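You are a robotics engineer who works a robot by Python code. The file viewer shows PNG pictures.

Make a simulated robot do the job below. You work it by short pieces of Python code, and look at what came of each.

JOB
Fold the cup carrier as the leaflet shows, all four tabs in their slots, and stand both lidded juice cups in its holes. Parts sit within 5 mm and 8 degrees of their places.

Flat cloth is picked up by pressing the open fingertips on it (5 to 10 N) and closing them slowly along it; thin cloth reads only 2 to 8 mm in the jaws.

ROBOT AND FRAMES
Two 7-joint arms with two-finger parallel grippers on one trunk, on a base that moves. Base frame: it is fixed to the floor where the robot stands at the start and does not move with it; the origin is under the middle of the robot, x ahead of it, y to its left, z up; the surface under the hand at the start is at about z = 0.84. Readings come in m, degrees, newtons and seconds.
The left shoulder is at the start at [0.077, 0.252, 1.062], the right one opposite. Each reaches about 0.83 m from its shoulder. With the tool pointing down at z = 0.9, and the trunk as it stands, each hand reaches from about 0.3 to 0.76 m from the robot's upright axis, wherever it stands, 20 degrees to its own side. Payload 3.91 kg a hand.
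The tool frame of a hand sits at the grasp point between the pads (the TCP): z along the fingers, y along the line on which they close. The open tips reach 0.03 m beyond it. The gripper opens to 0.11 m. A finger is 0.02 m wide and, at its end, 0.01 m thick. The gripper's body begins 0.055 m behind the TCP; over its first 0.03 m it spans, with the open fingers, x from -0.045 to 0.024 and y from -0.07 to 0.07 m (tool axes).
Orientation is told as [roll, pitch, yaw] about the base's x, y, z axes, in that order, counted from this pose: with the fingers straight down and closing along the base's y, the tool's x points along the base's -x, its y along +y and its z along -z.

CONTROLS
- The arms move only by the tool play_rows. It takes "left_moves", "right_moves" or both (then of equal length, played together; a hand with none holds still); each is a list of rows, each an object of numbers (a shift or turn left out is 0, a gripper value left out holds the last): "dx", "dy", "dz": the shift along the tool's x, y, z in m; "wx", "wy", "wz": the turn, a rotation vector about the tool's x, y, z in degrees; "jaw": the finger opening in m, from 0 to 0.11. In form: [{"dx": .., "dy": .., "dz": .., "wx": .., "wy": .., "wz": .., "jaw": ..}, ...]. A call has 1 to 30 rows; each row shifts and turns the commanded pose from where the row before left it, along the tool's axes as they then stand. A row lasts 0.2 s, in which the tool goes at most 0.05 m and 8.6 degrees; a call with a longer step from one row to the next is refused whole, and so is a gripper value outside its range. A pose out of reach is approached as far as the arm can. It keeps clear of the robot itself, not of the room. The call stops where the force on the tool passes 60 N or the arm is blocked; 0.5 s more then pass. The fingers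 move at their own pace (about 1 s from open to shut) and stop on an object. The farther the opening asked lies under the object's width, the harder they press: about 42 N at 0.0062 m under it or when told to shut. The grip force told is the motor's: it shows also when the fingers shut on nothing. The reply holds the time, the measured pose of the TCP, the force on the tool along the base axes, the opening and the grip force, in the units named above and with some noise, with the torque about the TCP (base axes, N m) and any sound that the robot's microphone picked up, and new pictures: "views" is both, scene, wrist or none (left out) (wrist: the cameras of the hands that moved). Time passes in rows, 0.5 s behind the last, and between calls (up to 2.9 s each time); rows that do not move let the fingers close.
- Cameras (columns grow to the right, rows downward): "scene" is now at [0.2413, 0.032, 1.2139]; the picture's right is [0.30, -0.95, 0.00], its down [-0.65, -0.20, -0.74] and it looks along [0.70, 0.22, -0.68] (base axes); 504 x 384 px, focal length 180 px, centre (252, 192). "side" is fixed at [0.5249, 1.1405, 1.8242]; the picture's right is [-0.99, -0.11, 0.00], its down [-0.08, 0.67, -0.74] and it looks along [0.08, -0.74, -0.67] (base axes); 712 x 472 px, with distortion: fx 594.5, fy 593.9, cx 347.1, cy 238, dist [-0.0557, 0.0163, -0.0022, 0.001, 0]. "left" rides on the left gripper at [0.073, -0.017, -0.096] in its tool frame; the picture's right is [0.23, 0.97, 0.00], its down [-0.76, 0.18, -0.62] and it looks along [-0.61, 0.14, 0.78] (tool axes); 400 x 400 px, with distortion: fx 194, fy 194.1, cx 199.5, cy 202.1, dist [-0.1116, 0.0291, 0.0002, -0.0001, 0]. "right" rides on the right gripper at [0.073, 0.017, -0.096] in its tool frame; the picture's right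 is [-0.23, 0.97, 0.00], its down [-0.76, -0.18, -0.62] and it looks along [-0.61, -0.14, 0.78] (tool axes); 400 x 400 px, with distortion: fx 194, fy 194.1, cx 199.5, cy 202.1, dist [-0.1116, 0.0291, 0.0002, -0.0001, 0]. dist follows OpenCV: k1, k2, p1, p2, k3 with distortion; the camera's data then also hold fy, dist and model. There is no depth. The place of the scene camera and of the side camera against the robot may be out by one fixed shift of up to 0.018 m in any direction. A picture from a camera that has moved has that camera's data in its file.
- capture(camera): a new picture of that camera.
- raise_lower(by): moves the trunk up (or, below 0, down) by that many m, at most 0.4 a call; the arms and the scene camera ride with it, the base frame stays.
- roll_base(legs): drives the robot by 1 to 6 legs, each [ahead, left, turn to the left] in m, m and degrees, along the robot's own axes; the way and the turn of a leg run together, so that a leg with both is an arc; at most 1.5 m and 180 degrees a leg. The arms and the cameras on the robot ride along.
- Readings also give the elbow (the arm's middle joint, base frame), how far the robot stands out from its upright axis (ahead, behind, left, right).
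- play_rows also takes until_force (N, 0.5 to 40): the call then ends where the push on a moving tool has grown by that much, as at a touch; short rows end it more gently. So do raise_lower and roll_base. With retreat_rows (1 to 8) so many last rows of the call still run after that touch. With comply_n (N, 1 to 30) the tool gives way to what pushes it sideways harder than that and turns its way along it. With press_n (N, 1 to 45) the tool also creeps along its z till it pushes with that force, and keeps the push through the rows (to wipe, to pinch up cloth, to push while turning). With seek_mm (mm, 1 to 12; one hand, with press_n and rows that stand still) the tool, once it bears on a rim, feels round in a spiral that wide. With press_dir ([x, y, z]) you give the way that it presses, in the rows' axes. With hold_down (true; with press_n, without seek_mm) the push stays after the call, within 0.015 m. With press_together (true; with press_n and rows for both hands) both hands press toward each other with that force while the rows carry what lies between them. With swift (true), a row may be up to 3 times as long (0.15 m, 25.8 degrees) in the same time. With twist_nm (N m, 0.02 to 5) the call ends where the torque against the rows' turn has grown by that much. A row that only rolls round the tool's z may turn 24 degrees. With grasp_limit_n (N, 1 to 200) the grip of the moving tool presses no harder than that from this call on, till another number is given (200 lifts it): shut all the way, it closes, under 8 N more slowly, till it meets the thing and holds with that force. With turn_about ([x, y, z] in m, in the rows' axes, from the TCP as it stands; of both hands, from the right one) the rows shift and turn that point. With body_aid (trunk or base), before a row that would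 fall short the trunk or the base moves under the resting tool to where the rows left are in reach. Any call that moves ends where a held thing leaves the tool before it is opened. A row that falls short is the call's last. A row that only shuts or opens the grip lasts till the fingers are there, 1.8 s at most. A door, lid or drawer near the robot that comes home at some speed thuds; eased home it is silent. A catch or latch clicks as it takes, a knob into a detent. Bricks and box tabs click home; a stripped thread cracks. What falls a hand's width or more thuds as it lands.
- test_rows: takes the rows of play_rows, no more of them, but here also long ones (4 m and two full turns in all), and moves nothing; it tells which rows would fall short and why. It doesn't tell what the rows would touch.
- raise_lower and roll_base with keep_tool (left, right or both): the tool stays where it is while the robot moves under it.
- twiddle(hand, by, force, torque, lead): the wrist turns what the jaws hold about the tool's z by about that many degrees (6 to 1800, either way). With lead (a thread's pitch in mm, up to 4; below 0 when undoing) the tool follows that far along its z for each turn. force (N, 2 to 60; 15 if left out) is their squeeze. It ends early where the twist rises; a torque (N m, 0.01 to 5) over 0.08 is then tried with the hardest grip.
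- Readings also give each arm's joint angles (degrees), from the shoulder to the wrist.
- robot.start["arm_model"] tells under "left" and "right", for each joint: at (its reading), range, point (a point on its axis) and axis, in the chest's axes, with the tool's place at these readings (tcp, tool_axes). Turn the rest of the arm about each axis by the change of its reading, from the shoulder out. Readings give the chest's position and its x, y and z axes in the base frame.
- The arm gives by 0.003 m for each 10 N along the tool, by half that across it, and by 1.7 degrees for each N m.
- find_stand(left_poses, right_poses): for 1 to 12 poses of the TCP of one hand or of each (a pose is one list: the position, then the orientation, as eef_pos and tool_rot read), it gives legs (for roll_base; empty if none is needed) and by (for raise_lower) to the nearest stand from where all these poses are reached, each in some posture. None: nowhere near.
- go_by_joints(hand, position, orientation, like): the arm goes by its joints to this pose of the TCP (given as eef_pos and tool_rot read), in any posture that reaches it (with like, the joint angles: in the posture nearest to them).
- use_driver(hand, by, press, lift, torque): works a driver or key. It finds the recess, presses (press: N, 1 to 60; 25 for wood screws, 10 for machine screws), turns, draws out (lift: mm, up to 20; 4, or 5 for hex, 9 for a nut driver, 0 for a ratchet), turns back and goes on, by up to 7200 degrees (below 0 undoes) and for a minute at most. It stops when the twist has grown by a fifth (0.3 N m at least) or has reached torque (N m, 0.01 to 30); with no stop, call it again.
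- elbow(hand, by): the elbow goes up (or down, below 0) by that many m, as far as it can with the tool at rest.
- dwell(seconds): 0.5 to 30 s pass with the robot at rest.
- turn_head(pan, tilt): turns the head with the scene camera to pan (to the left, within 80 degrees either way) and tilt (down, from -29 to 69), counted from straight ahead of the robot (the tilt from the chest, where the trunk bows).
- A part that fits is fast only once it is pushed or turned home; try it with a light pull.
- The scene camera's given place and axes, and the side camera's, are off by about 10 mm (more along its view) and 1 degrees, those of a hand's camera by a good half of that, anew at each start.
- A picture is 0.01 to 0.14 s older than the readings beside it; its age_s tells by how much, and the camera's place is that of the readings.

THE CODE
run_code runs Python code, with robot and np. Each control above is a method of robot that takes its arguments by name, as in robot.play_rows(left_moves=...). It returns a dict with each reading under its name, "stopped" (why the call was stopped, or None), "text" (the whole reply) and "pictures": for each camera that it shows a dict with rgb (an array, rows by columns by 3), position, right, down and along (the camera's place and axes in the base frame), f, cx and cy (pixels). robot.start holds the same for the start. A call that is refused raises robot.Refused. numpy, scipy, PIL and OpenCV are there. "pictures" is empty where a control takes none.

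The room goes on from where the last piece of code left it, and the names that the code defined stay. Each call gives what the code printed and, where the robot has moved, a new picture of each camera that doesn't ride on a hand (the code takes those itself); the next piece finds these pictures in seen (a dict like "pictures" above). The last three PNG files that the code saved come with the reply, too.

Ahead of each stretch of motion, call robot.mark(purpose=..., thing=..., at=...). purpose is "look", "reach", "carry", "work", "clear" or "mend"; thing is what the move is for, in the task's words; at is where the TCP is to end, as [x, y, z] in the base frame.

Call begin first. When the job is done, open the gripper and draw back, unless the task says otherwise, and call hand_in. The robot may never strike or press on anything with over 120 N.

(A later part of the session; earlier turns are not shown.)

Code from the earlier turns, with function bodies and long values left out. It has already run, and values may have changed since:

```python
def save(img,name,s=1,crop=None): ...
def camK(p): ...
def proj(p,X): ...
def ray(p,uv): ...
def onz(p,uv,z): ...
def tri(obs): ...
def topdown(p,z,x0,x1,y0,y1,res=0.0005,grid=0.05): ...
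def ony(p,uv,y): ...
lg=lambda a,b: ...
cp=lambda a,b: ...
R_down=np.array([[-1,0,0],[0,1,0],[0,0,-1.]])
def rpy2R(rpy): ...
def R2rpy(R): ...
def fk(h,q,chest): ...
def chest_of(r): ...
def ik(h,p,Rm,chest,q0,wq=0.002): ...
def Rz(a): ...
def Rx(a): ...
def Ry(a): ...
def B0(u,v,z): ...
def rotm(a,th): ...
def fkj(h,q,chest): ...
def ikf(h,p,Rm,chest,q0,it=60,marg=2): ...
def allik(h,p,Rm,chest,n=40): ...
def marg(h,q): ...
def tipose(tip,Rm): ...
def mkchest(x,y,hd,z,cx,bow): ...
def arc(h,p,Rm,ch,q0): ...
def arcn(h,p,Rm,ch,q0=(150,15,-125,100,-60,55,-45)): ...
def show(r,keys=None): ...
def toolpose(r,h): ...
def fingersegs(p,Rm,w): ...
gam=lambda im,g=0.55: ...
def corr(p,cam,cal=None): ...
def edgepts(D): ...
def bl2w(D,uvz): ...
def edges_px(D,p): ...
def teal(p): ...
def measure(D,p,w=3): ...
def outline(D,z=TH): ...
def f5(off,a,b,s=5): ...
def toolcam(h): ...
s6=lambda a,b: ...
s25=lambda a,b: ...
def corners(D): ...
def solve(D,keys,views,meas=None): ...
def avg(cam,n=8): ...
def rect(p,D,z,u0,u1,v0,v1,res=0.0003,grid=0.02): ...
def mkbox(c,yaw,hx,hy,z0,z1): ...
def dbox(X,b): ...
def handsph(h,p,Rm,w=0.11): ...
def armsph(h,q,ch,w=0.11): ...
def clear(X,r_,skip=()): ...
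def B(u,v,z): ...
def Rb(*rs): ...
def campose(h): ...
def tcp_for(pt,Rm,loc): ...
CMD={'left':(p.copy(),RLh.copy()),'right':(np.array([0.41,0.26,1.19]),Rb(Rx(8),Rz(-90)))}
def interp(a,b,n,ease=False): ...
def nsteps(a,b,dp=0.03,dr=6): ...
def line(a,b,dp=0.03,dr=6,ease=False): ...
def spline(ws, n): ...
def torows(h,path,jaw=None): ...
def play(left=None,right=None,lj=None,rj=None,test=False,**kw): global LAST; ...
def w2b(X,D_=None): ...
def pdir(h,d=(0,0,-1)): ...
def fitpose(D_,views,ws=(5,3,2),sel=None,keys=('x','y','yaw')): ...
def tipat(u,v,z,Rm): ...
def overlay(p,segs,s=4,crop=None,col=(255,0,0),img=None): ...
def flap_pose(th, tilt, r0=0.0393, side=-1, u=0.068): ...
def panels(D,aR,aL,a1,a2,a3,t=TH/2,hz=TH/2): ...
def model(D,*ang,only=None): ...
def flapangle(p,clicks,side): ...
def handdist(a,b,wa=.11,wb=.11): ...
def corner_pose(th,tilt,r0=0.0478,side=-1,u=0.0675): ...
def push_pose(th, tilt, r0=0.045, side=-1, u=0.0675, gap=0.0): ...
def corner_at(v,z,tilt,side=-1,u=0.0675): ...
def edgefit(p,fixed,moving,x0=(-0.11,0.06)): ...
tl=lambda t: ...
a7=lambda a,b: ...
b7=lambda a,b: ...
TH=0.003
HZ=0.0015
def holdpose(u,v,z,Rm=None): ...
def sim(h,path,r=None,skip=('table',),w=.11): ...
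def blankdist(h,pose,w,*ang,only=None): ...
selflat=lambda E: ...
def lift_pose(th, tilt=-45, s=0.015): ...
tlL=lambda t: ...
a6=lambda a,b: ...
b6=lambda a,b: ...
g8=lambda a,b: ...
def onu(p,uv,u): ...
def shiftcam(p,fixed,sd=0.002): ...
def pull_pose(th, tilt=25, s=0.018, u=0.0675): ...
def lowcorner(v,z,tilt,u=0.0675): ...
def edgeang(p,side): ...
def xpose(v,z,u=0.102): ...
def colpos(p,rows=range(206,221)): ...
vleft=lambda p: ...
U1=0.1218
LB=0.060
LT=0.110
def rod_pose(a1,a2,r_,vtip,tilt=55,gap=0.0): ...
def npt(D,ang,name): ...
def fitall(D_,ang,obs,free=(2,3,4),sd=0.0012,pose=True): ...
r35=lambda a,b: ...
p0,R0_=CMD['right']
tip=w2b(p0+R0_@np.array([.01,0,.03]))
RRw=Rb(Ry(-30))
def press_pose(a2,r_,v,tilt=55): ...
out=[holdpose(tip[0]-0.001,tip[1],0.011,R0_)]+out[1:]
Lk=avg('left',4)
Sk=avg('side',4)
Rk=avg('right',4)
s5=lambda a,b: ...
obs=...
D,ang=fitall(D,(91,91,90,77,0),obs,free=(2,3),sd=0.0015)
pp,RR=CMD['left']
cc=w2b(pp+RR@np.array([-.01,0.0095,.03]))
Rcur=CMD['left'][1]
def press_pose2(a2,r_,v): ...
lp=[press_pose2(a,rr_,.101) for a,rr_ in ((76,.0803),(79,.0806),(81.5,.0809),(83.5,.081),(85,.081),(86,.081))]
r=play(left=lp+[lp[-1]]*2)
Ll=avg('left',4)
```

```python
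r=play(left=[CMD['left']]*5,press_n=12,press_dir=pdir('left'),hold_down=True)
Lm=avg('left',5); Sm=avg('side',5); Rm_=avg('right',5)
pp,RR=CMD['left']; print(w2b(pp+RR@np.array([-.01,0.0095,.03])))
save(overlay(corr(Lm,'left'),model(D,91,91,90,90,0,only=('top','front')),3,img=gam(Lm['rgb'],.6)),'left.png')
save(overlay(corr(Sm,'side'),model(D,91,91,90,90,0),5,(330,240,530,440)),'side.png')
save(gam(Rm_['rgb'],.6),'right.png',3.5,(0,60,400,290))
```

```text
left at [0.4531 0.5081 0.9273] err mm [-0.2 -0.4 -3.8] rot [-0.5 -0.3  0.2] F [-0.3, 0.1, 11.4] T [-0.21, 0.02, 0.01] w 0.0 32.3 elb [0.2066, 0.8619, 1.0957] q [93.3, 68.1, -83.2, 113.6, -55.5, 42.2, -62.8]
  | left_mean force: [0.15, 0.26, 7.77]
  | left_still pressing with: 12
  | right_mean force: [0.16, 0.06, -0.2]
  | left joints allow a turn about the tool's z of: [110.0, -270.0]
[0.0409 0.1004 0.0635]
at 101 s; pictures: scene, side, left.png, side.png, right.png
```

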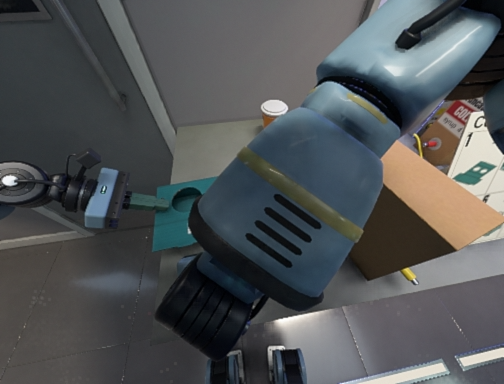

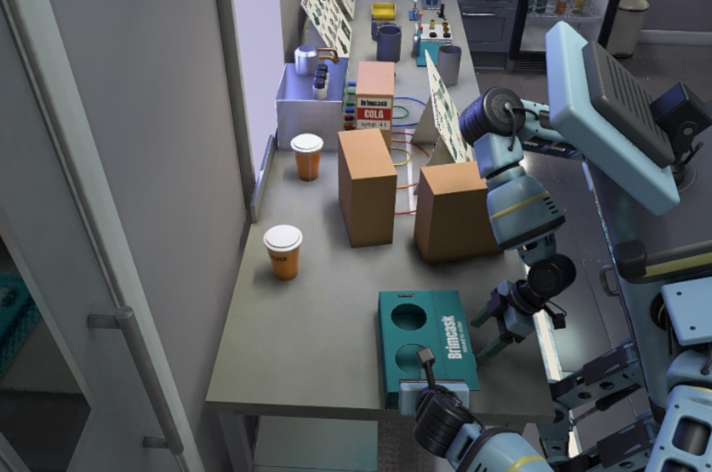

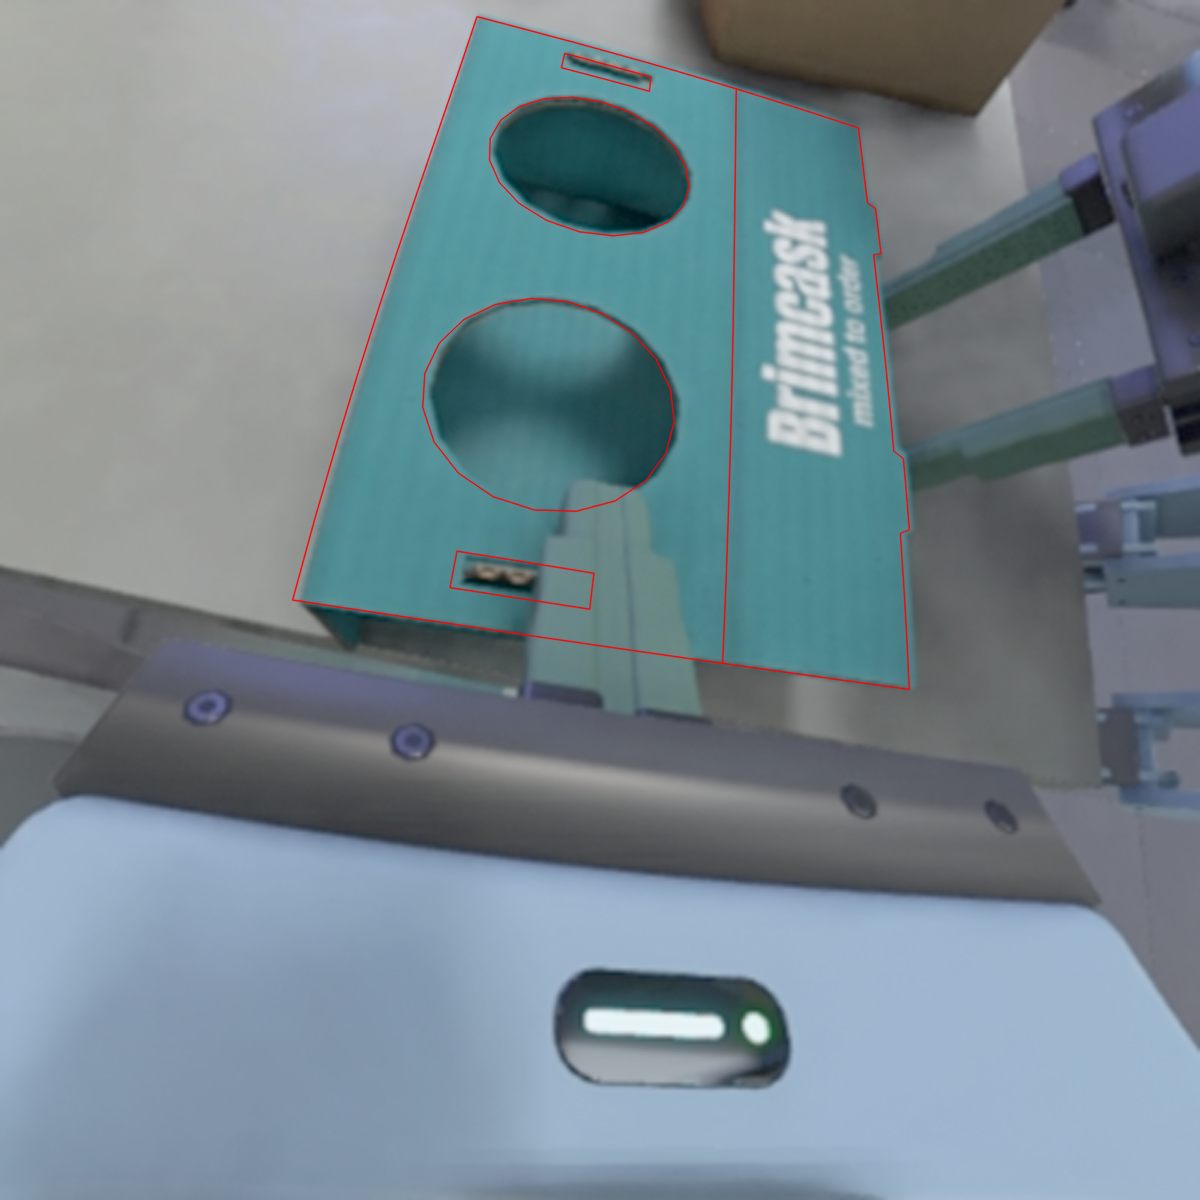

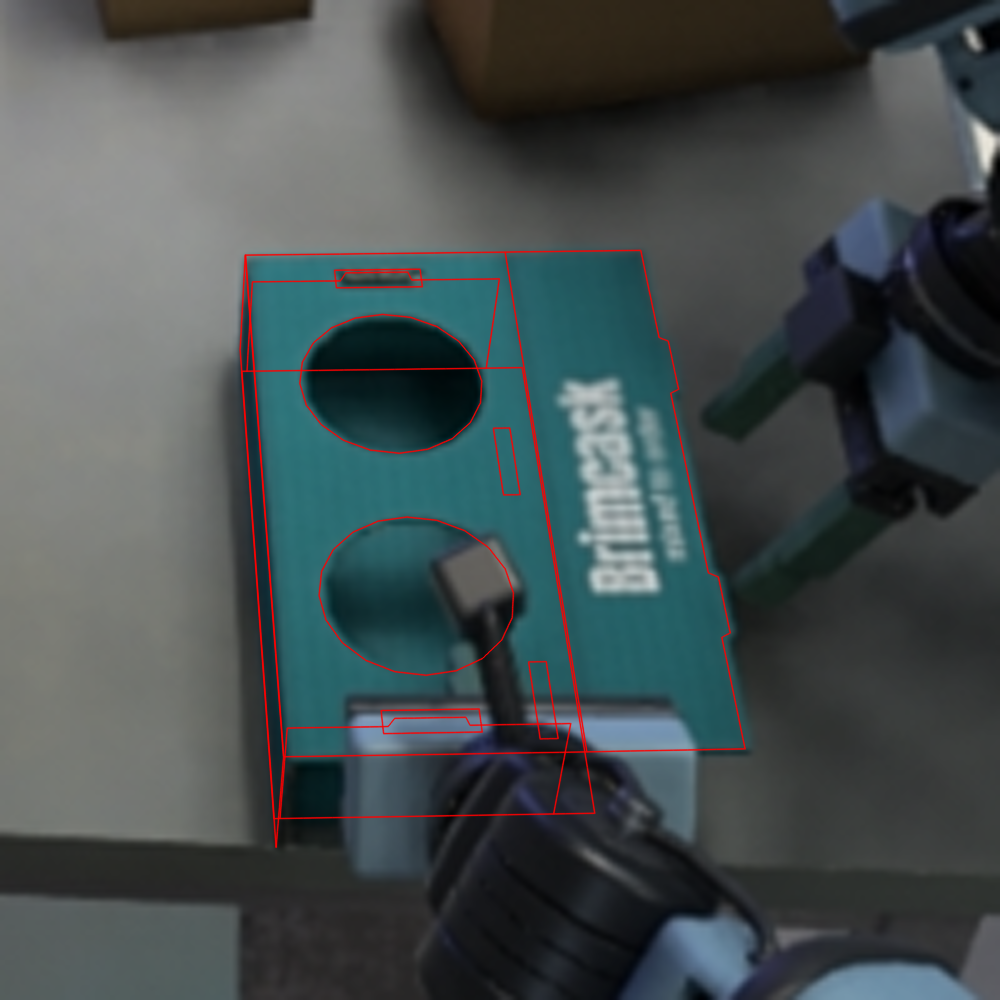

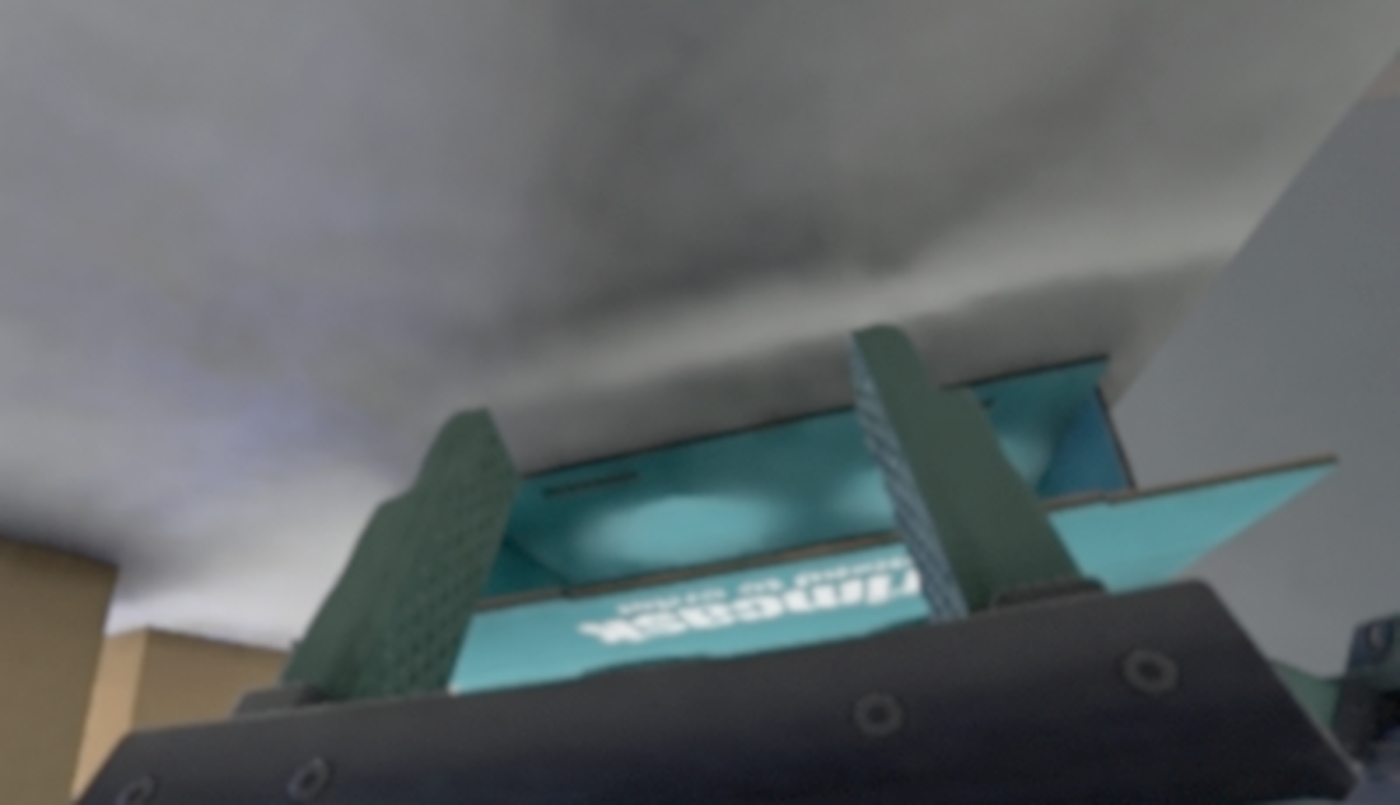

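```python
print(r['text'])
save(np.vstack([gam(Ll['rgb'],.6)[170:220,95:195],gam(Lm['rgb'],.6)[170:220,95:195]]),'a.png',11)
save(np.vstack([gam(Ll['rgb'],.6)[5:40,165:245],gam(Lm['rgb'],.6)[5:40,165:245]]),'b.png',14)
Am=avg('scene',8); save(overlay(corr(Am,'scene'),model(D,91,91,90,90,0),10,(135,165,225,260),img=gam(Am['rgb'],.7)),'c.png')
```

```text
time: 101.3
left_eef_pos: [0.4539, 0.5077, 0.9286]
left_tool_rot: [-0.4, 55.3, 95.7]
left_force: [-0.3, 0.1, 11.4]
left_mean force: [0.15, 0.26, 7.77]
left_still pressing with: 12
left_torque: [-0.21, 0.02, 0.01]
left_gripper_width: 0.0
left_grip_force: 32.3
left_joint angles: [93.3, 68.1, -83.2, 113.6, -55.5, 42.2, -62.8]
left_elbow: [0.2066, 0.8619, 1.0957]
right_eef_pos: [0.334, 0.3624, 0.8963]
right_tool_rot: [0.1, -29.2, 6.1]
right_force: [0.1, 0.7, 0.6]
right_mean force: [0.16, 0.06, -0.2]
right_torque: [0.02, -0.02, 0.01]
right_gripper_width: 0.0751
right_grip_force: 0.0
right_joint angles: [137.0, -9.8, -118.7, 124.2, -115.1, 70.3, -45.5]
right_elbow: [0.3639, 0.1424, 1.2507]
left joints allow a turn about the tool's z of: [110.0, -270.0]
trunk travel left (down, up): [-0.411, 0.104]
robot x, y, heading: [0.0002, 0.3123, -0.7]
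stands out: [0.502, 0.287, 0.619, 0.316]
chest position: [0.0435, 0.3139, 1.1559]
chest axes: [[0.9007, -0.0059, -0.4345], [0.0067, 1.0, 0.0002], [0.4344, -0.0031, 0.9007]]
head pan, tilt: [-6.0, 55.0]
stops so far: 1
at 101 s; pictures: a.png, b.png, c.png
```

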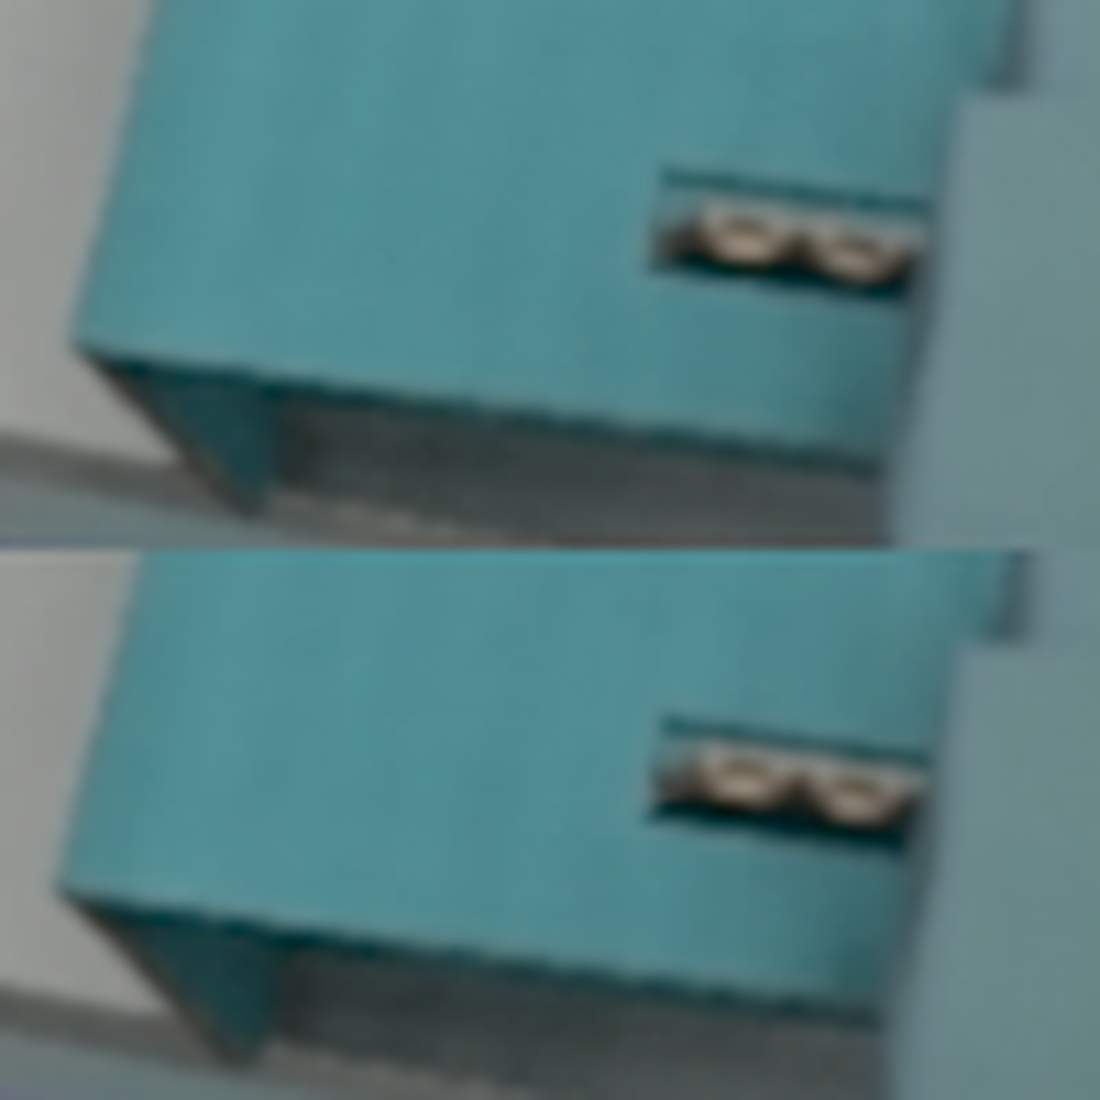

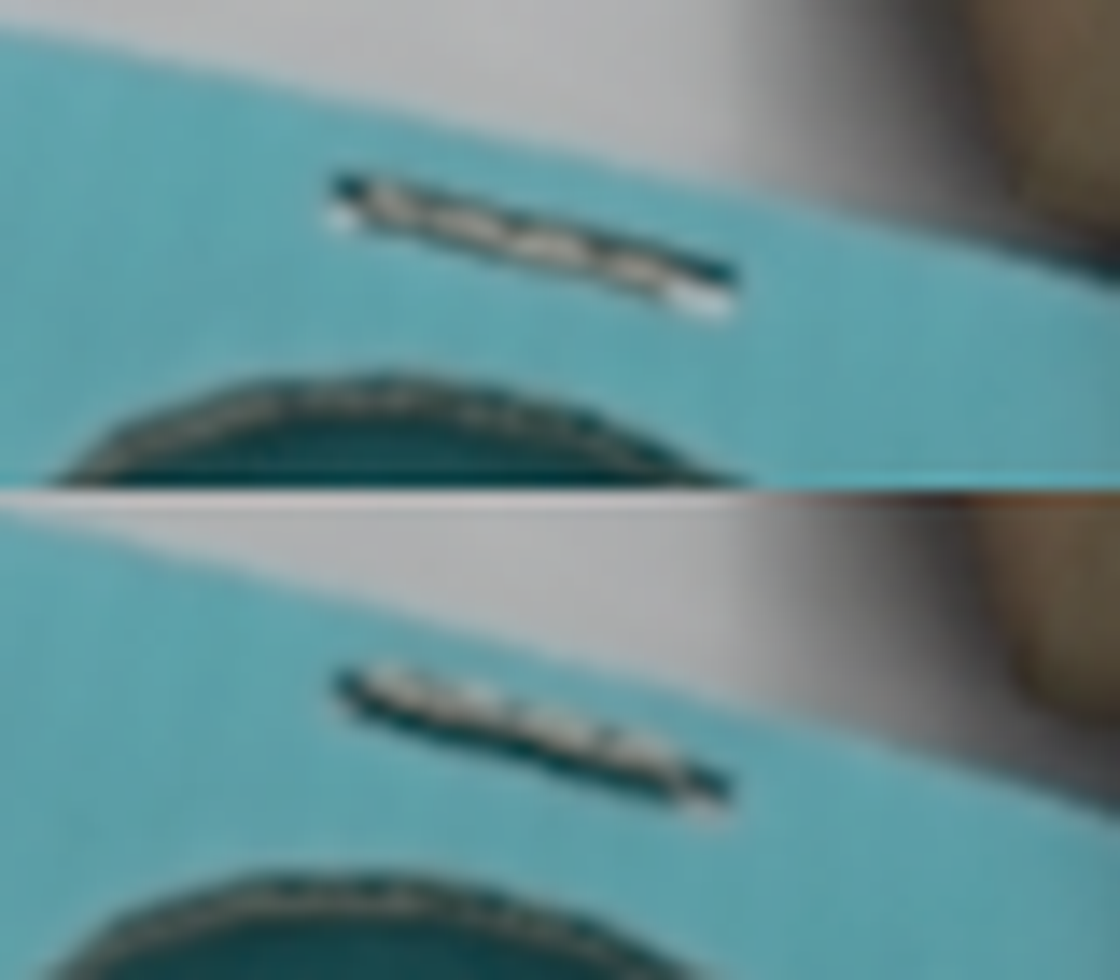

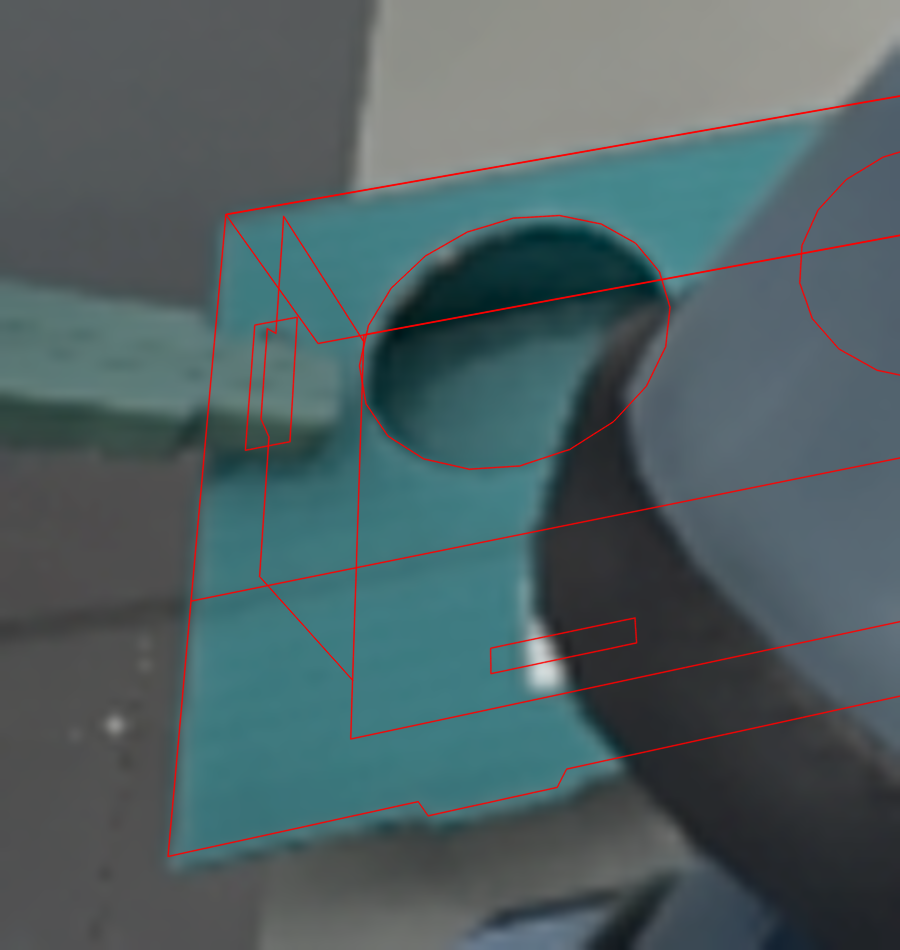

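```python
l3=lambda a,b:f5((0,0),a,b,3)
obs=[(corr(Sm,'side'),{('front',1):s5(645,252),('front',10):s5(749,751),('back',1):s5(247,256),('back',2):s5(285,759)}),
     (corr(Lm,'left'),{('front',10):l3(914,690),('front',1):l3(862,126),('back',1):l3(480,15),('back',2):l3(303,602)}),
     (corr(Rm_,'right'),{('base',1):r35(1109,356),('L',0):r35(1098,390),('front',10):r35(1338,457)})]
D,ang=fitall(D,(91,91,90,90,0),obs,free=(2,3,4),sd=0.0015)
D,ang=fitall(D,(91,91,90,90,0),obs,free=(4,),sd=0.0015)
H3=np.array([U1-LT,0,HZ+LB])
TIP=np.array([(x,y,0.03) for x in(-.01,.01) for y in(-.0095,.0095)])
def wall_pose(a3,r_,v=0.05,pitch=33,yaw=22,gap=0.0,dz=0.0):
    """closed right tips on the front wall's outer face; r_: the tips' middle from the crease"""
    Rl=Rz(yaw)@Ry(-pitch)@R_down; a=np.radians(a3); e=np.array([-np.cos(a),0,-np.sin(a)]); n=np.array([-np.sin(a),0,np.cos(a)])
    Q=(TIP-[0,0,0.03])@Rl.T; tip=H3+e*r_+n*(TH/2+gap-(Q@n).min())+[0,0,dz]; tip[1]=v
    Rm=Rz(D['yaw'])@Rl; return (B(*tip)-0.03*Rm[:,2],Rm)
g0=wall_pose(0,0.038,pitch=27,gap=0.008)
up=spline([CMD['right'],holdpose(-0.082,0.0,0.06,Rb(Rz(8),Ry(-28))),holdpose(-0.068,0.03,0.078,Rb(Rz(17),Ry(-27))),g0],8)
seq=[(0,.038,27),(9,.038,27),(20,.039,28),(32,.040,29),(44,.042,31),(55,.044,33),(64,.046,34),(70,.047,35),(72,.0475,35)]
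fold=[wall_pose(a,rr_,pitch=pt) for a,rr_,pt in seq]; fin=[wall_pose(a,.049,pitch=35) for a in (80,90)]
for p_ in fold+fin: print(np.round([w2b(p_[0]+p_[1]@t_) for t_ in TIP],3).tolist(),round(handdist(CMD['left'],p_,0,0),3))
print([round(blankdist('right',o,.03,90,90,90,90,0,only=('top','front')),3) for o in up])
sim('right',up+fold+fin); play(right=up+fold+fin,test=True)
```

```text
{'x': np.float64(0.4191), 'y': np.float64(0.3835), 'yaw': np.float64(7.673)} [91.  91.  92.2 91.1 -8.7] res [-0.7 -0.  -0.1 -0.1  0.1  0.1  0.7 -0.1  0.4 -0.3 -0.4  0.8  0.3  0.1 -0.5 -0.1  0.4  0.9 -0.8 -1.3  0.3  0.2]
{'x': np.float64(0.4169), 'y': np.float64(0.3828), 'yaw': np.float64(7.6995)} [91.  91.  90.  90.   1.4] res [-0.7  0.1 -0.  -0.  -0.   0.   0.6 -0.2  0.5 -0.3 -0.4  1.1  0.2 -0.1 -0.5 -0.2  0.7  0.5 -0.5 -1.6 -0.1  0.6]
[[-0.014, 0.045, 0.072], [-0.021, 0.062, 0.072], [-0.031, 0.038, 0.063], [-0.038, 0.055, 0.063]] 0.072
[[-0.015, 0.045, 0.065], [-0.022, 0.062, 0.065], [-0.031, 0.038, 0.056], [-0.038, 0.055, 0.056]] 0.071
[[-0.015, 0.044, 0.057], [-0.022, 0.062, 0.057], [-0.031, 0.038, 0.048], [-0.038, 0.056, 0.048]] 0.071
[[-0.012, 0.044, 0.048], [-0.019, 0.062, 0.048], [-0.029, 0.038, 0.038], [-0.036, 0.056, 0.038]] 0.07
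[[-0.011, 0.044, 0.042], [-0.018, 0.062, 0.042], [-0.027, 0.038, 0.031], [-0.034, 0.056, 0.031]] 0.071
[[-0.008, 0.044, 0.035], [-0.015, 0.062, 0.035], [-0.024, 0.038, 0.024], [-0.031, 0.056, 0.024]] 0.073
[[-0.005, 0.044, 0.03], [-0.012, 0.062, 0.03], [-0.021, 0.038, 0.019], [-0.028, 0.056, 0.019]] 0.073
[[-0.003, 0.044, 0.026], [-0.01, 0.062, 0.026], [-0.018, 0.038, 0.015], [-0.025, 0.056, 0.015]] 0.073
[[-0.002, 0.044, 0.025], [-0.009, 0.062, 0.025], [-0.017, 0.038, 0.014], [-0.024, 0.056, 0.014]] 0.073
[[0.003, 0.044, 0.021], [-0.004, 0.062, 0.021], [-0.012, 0.038, 0.01], [-0.019, 0.056, 0.01]] 0.071
[[0.01, 0.044, 0.018], [0.003, 0.062, 0.018], [-0.005, 0.038, 0.007], [-0.012, 0.056, 0.007]] 0.068
[np.float64(0.021), np.float64(0.02), np.float64(0.021), np.float64(0.022), np.float64(0.023), np.float64(0.02), np.float64(0.018), np.float64(0.015)]
right min clear 0.089 box1 row 18 all ok True min margin 13 end q [ 132.  -10. -123.  112. -130.   57.  -68.] elb [0.38 0.14 1.22]
every row is in reach
at 101 s; pictures: scene, side
```

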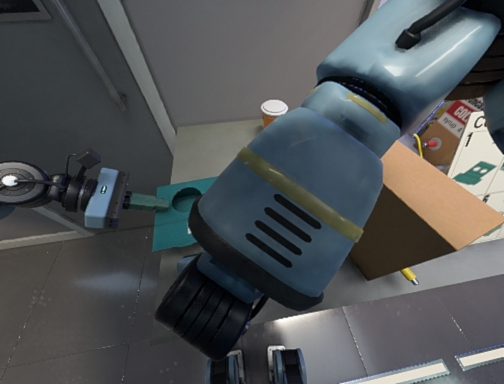

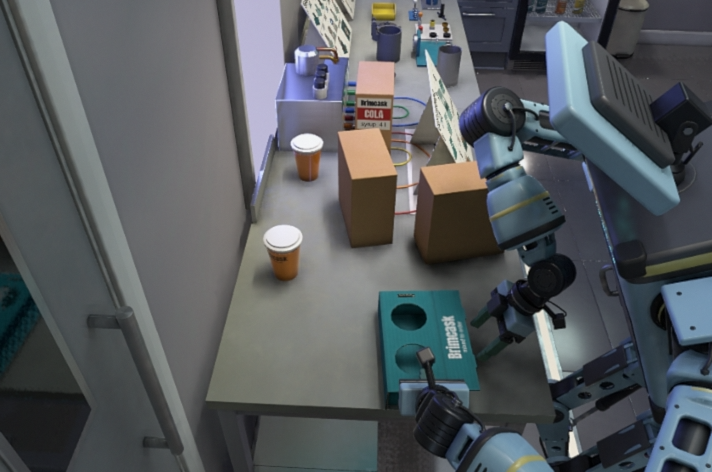

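```python
r=play(left=[CMD['left']]*2,press_n=19,press_dir=pdir('left'),hold_down=True)
robot.mark(purpose="work",thing="cup carrier's front wall: fold down into the base slots",at=fin[-1][0].tolist())
r=play(right=up+fold+[fold[-1]]*2,rj={1:0.0})
Ln=avg('left',4); Sn=avg('side',4); Rn=avg('right',5); print(np.array(r['right_eef_pos'])-CMD['right'][0],r['left_force'])
save(overlay(corr(Ln,'left'),model(D,91,91,90,90,72,only=('top','front')),2.5,img=gam(Ln['rgb'],.6)),'left.png')
save(overlay(corr(Rn,'right'),model(D,91,91,90,90,72,only=('base','front')),3.5,(0,60,400,290),img=gam(Rn['rgb'],.6)),'right2.png')
save(gam(Rn['rgb'],.6),'right.png',3.5,(0,60,400,290))
```

```text
left at [0.4537 0.5078 0.926 ] err mm [ 0.7 -0.3 -1.3] rot [-0.3 -0.2 -0. ] F [-0.3, -1.3, 17.6] T [-0.34, -0.04, 0.03] w 0.0 32.1 elb [0.2058, 0.8622, 1.0931] q [92.9, 68.1, -82.9, 113.5, -55.1, 42.0, -63.5]
  | left_mean force: [-0.25, 0.19, 16.19]
  | left_still pressing with: 19
  | right_mean force: [-0.54, -0.09, -0.26]
  | left joints allow a turn about the tool's z of: [110.0, -270.0]
right at [0.383  0.4209 0.8852] err mm [ 0.3 -1.2  2.6] rot [-0.6 -0.1 -0.1] F [-3.4, -3.2, 2.8] T [-0.11, -0.06, -0.09] w 0.0142 0.4 elb [0.3746, 0.1428, 1.2277] q [133.4, -9.9, -122.1, 114.5, -128.8, 58.6, -67.0]
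  | left_mean force: [-0.57, 0.23, 18.44]
  | left_still pressing with: 19
  | right_mean force: [-3.05, -2.9, 3.72]
  | right joints allow a turn about the tool's z of: [290.0, -10.0]
[-0.0013 -0.0015  0.0013] [0.1, -0.1, 19.8]
at 107 s; pictures: scene, side, left.png, right2.png, right.png
```

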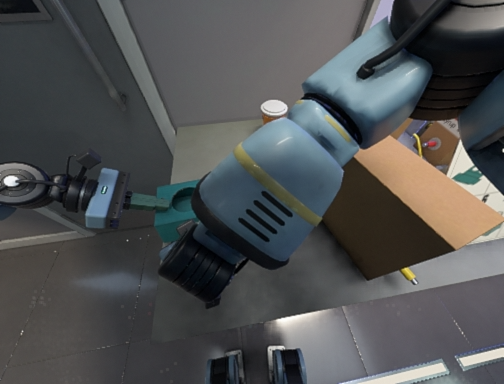

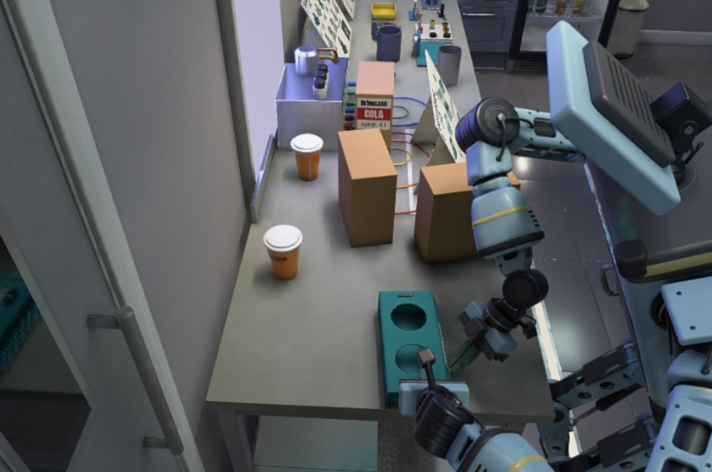

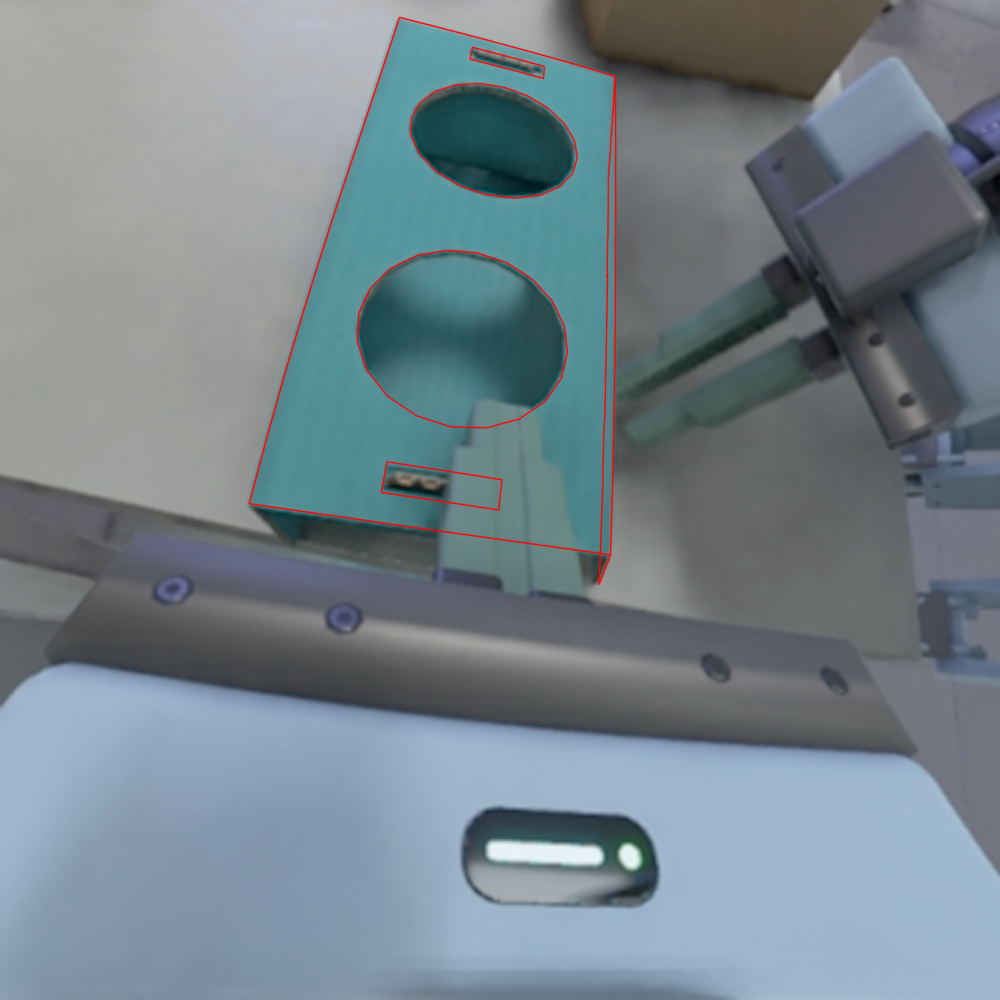

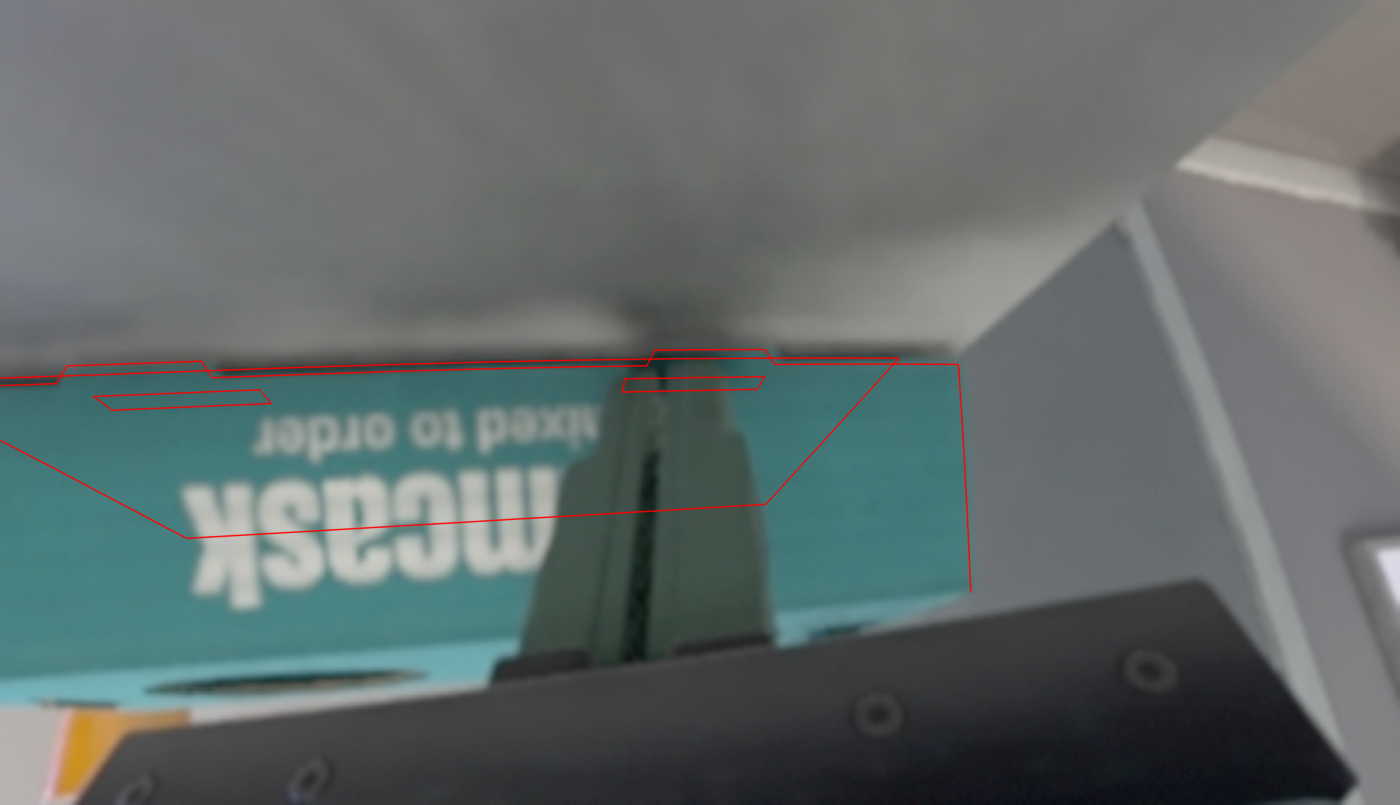

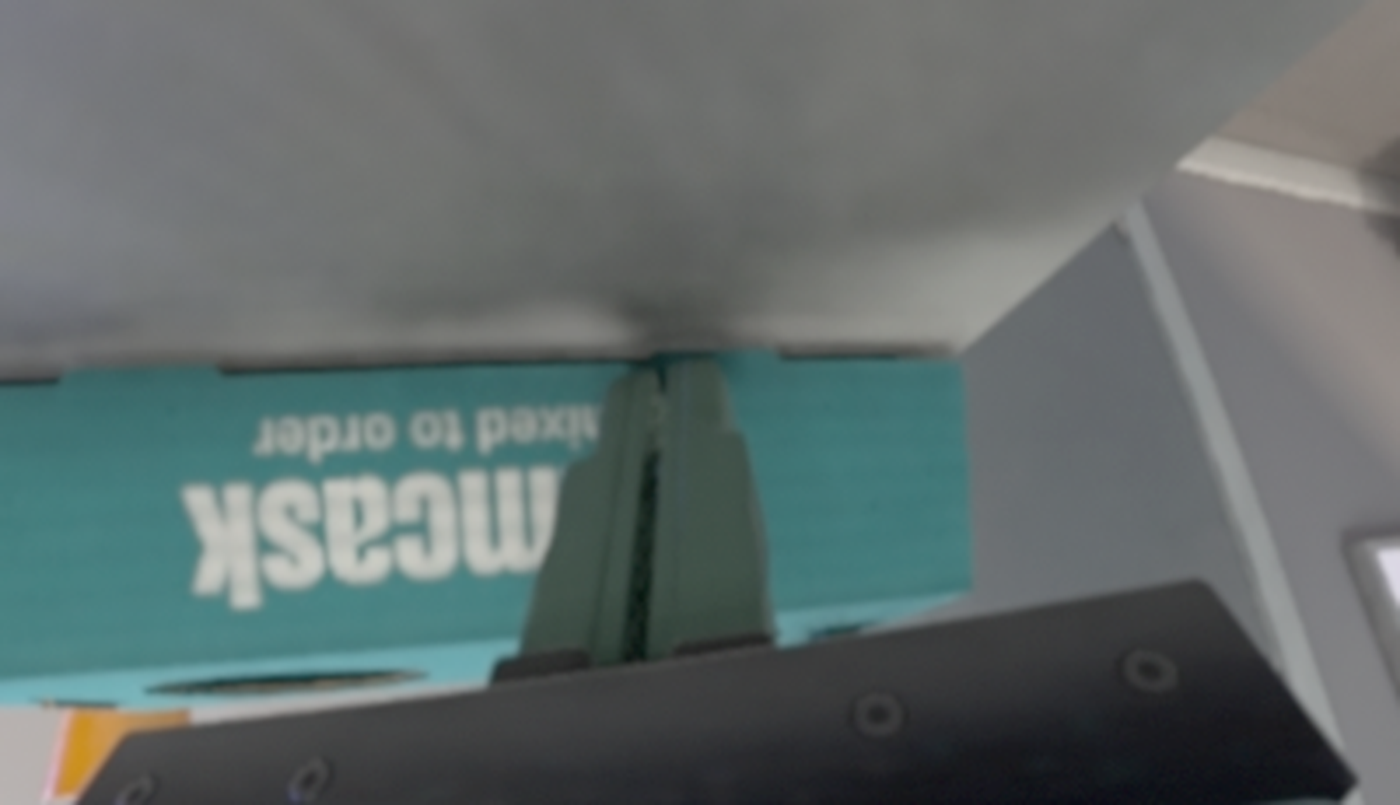

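```python
p0,R0_=CMD['right']; CL=np.array([-0.01,-0.0166,0.03]); c=w2b(p0+R0_@CL)-H3; rc=np.hypot(c[0],c[2]); a0=np.degrees(np.arctan2(-c[2],-c[0])); print(c+H3,rc,a0)
def wall2(a,r_=rc,dz=0,v=c[1]):
    t=np.radians(a); return (tcp_for(B(*(H3+[-r_*np.cos(t),v,-r_*np.sin(t)+dz])),R0_,CL),R0_)
path=[wall2(a,rc-0.0015*min(1,(a-a0)/6),v=c[1]-0.001) for a in np.linspace(a0,89.5,11)[1:]]
r=play(right=path,until_force=9)
pp,RR=campose('right'); print(w2b(pp+RR@CL),r['left_force'])
Lo=avg('left',4); Ro=avg('right',5)
save(overlay(corr(Lo,'left'),model(D,91,91,90,90,90,only=('top','front')),2.5,img=gam(Lo['rgb'],.6)),'left.png')
save(gam(Ro['rgb'],.6),'right.png',4.5,(0,110,310,280))
```

```text
[0.0011 0.0377 0.0253] 0.037790379532498995 73.56111448195344
right at [0.3899 0.4223 0.8835] err mm [-3.2 -0.2  1. ] rot [-0.6  0.2 -0.1] F [-5.0, -3.4, -1.6] T [-0.07, 0.11, -0.06] w 0.0 0.1 elb [0.3755, 0.1396, 1.2325] q [133.1, -9.5, -122.4, 113.0, -128.3, 57.3, -68.5]
  | left_still pressing with: 19
  | right joints allow a turn about the tool's z of: [300.0, -10.0]
[0.0082 0.0367 0.0261] [0.3, -1.2, 18.8]
at 109 s; pictures: scene, side, left.png, right.png
```

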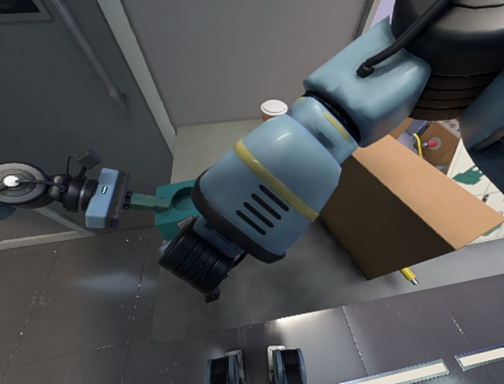

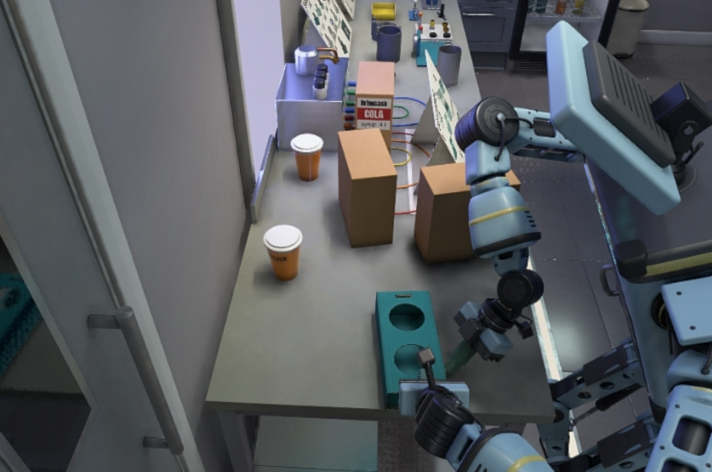

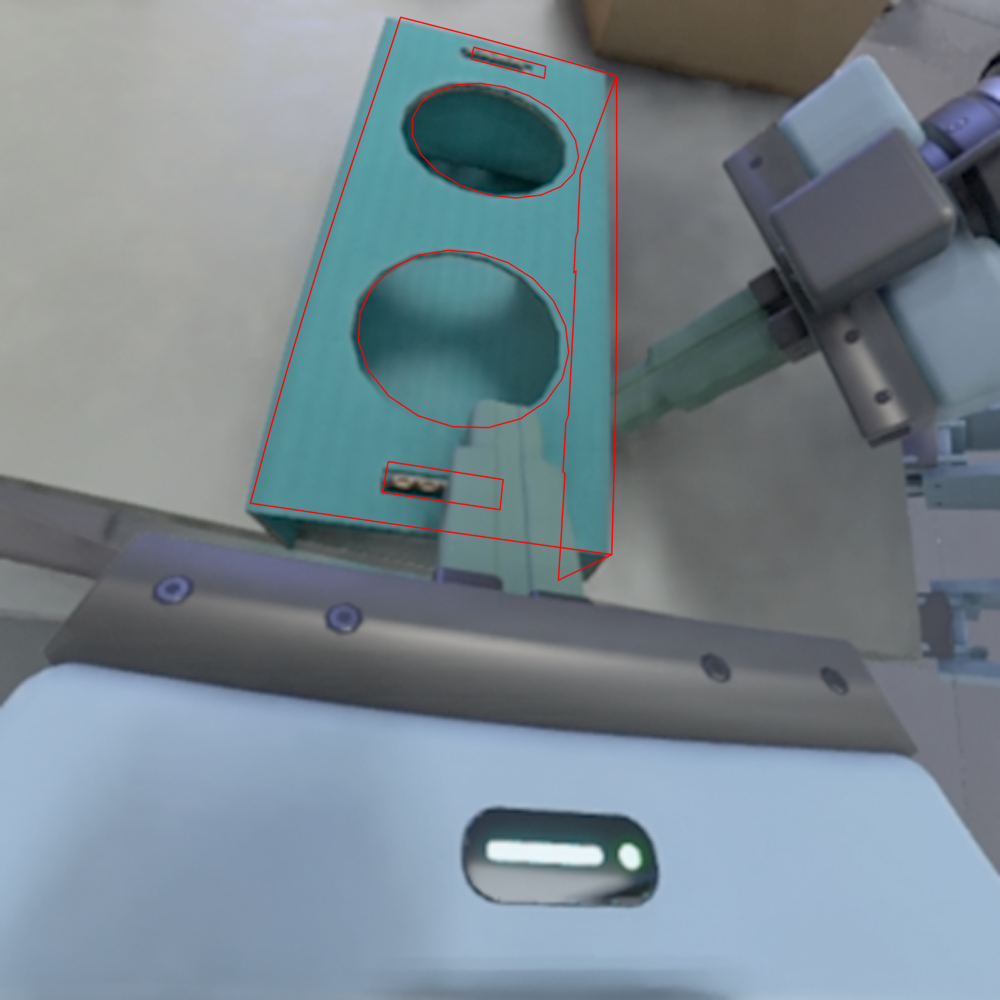

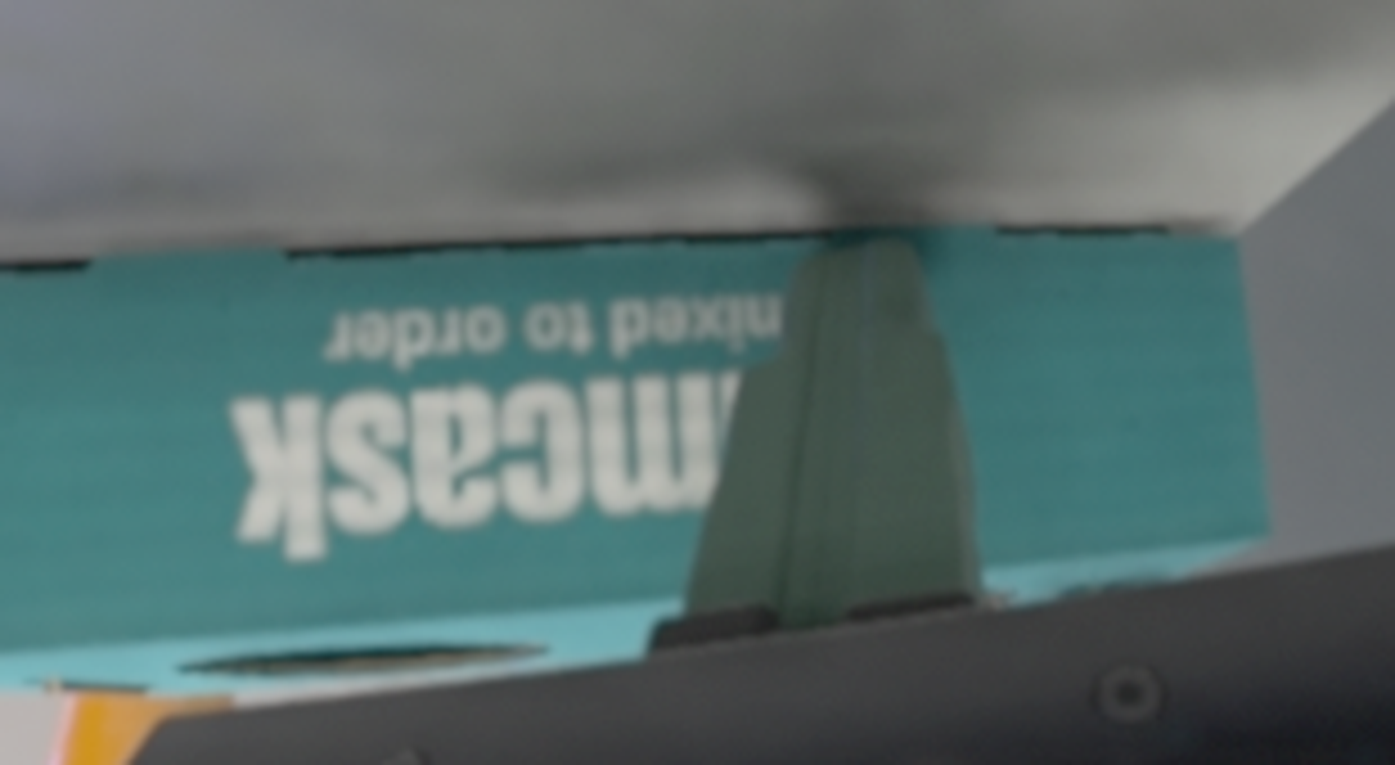

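```python
So=avg('side',5)
save(overlay(corr(So,'side'),model(D,91,91,90,90,78),7,(360,280,490,420)),'side.png')
save(gam(Lo['rgb'],.6),'left.png',5,(80,0,290,250))
```

```text
at 109 s; pictures: side.png, left.png
```

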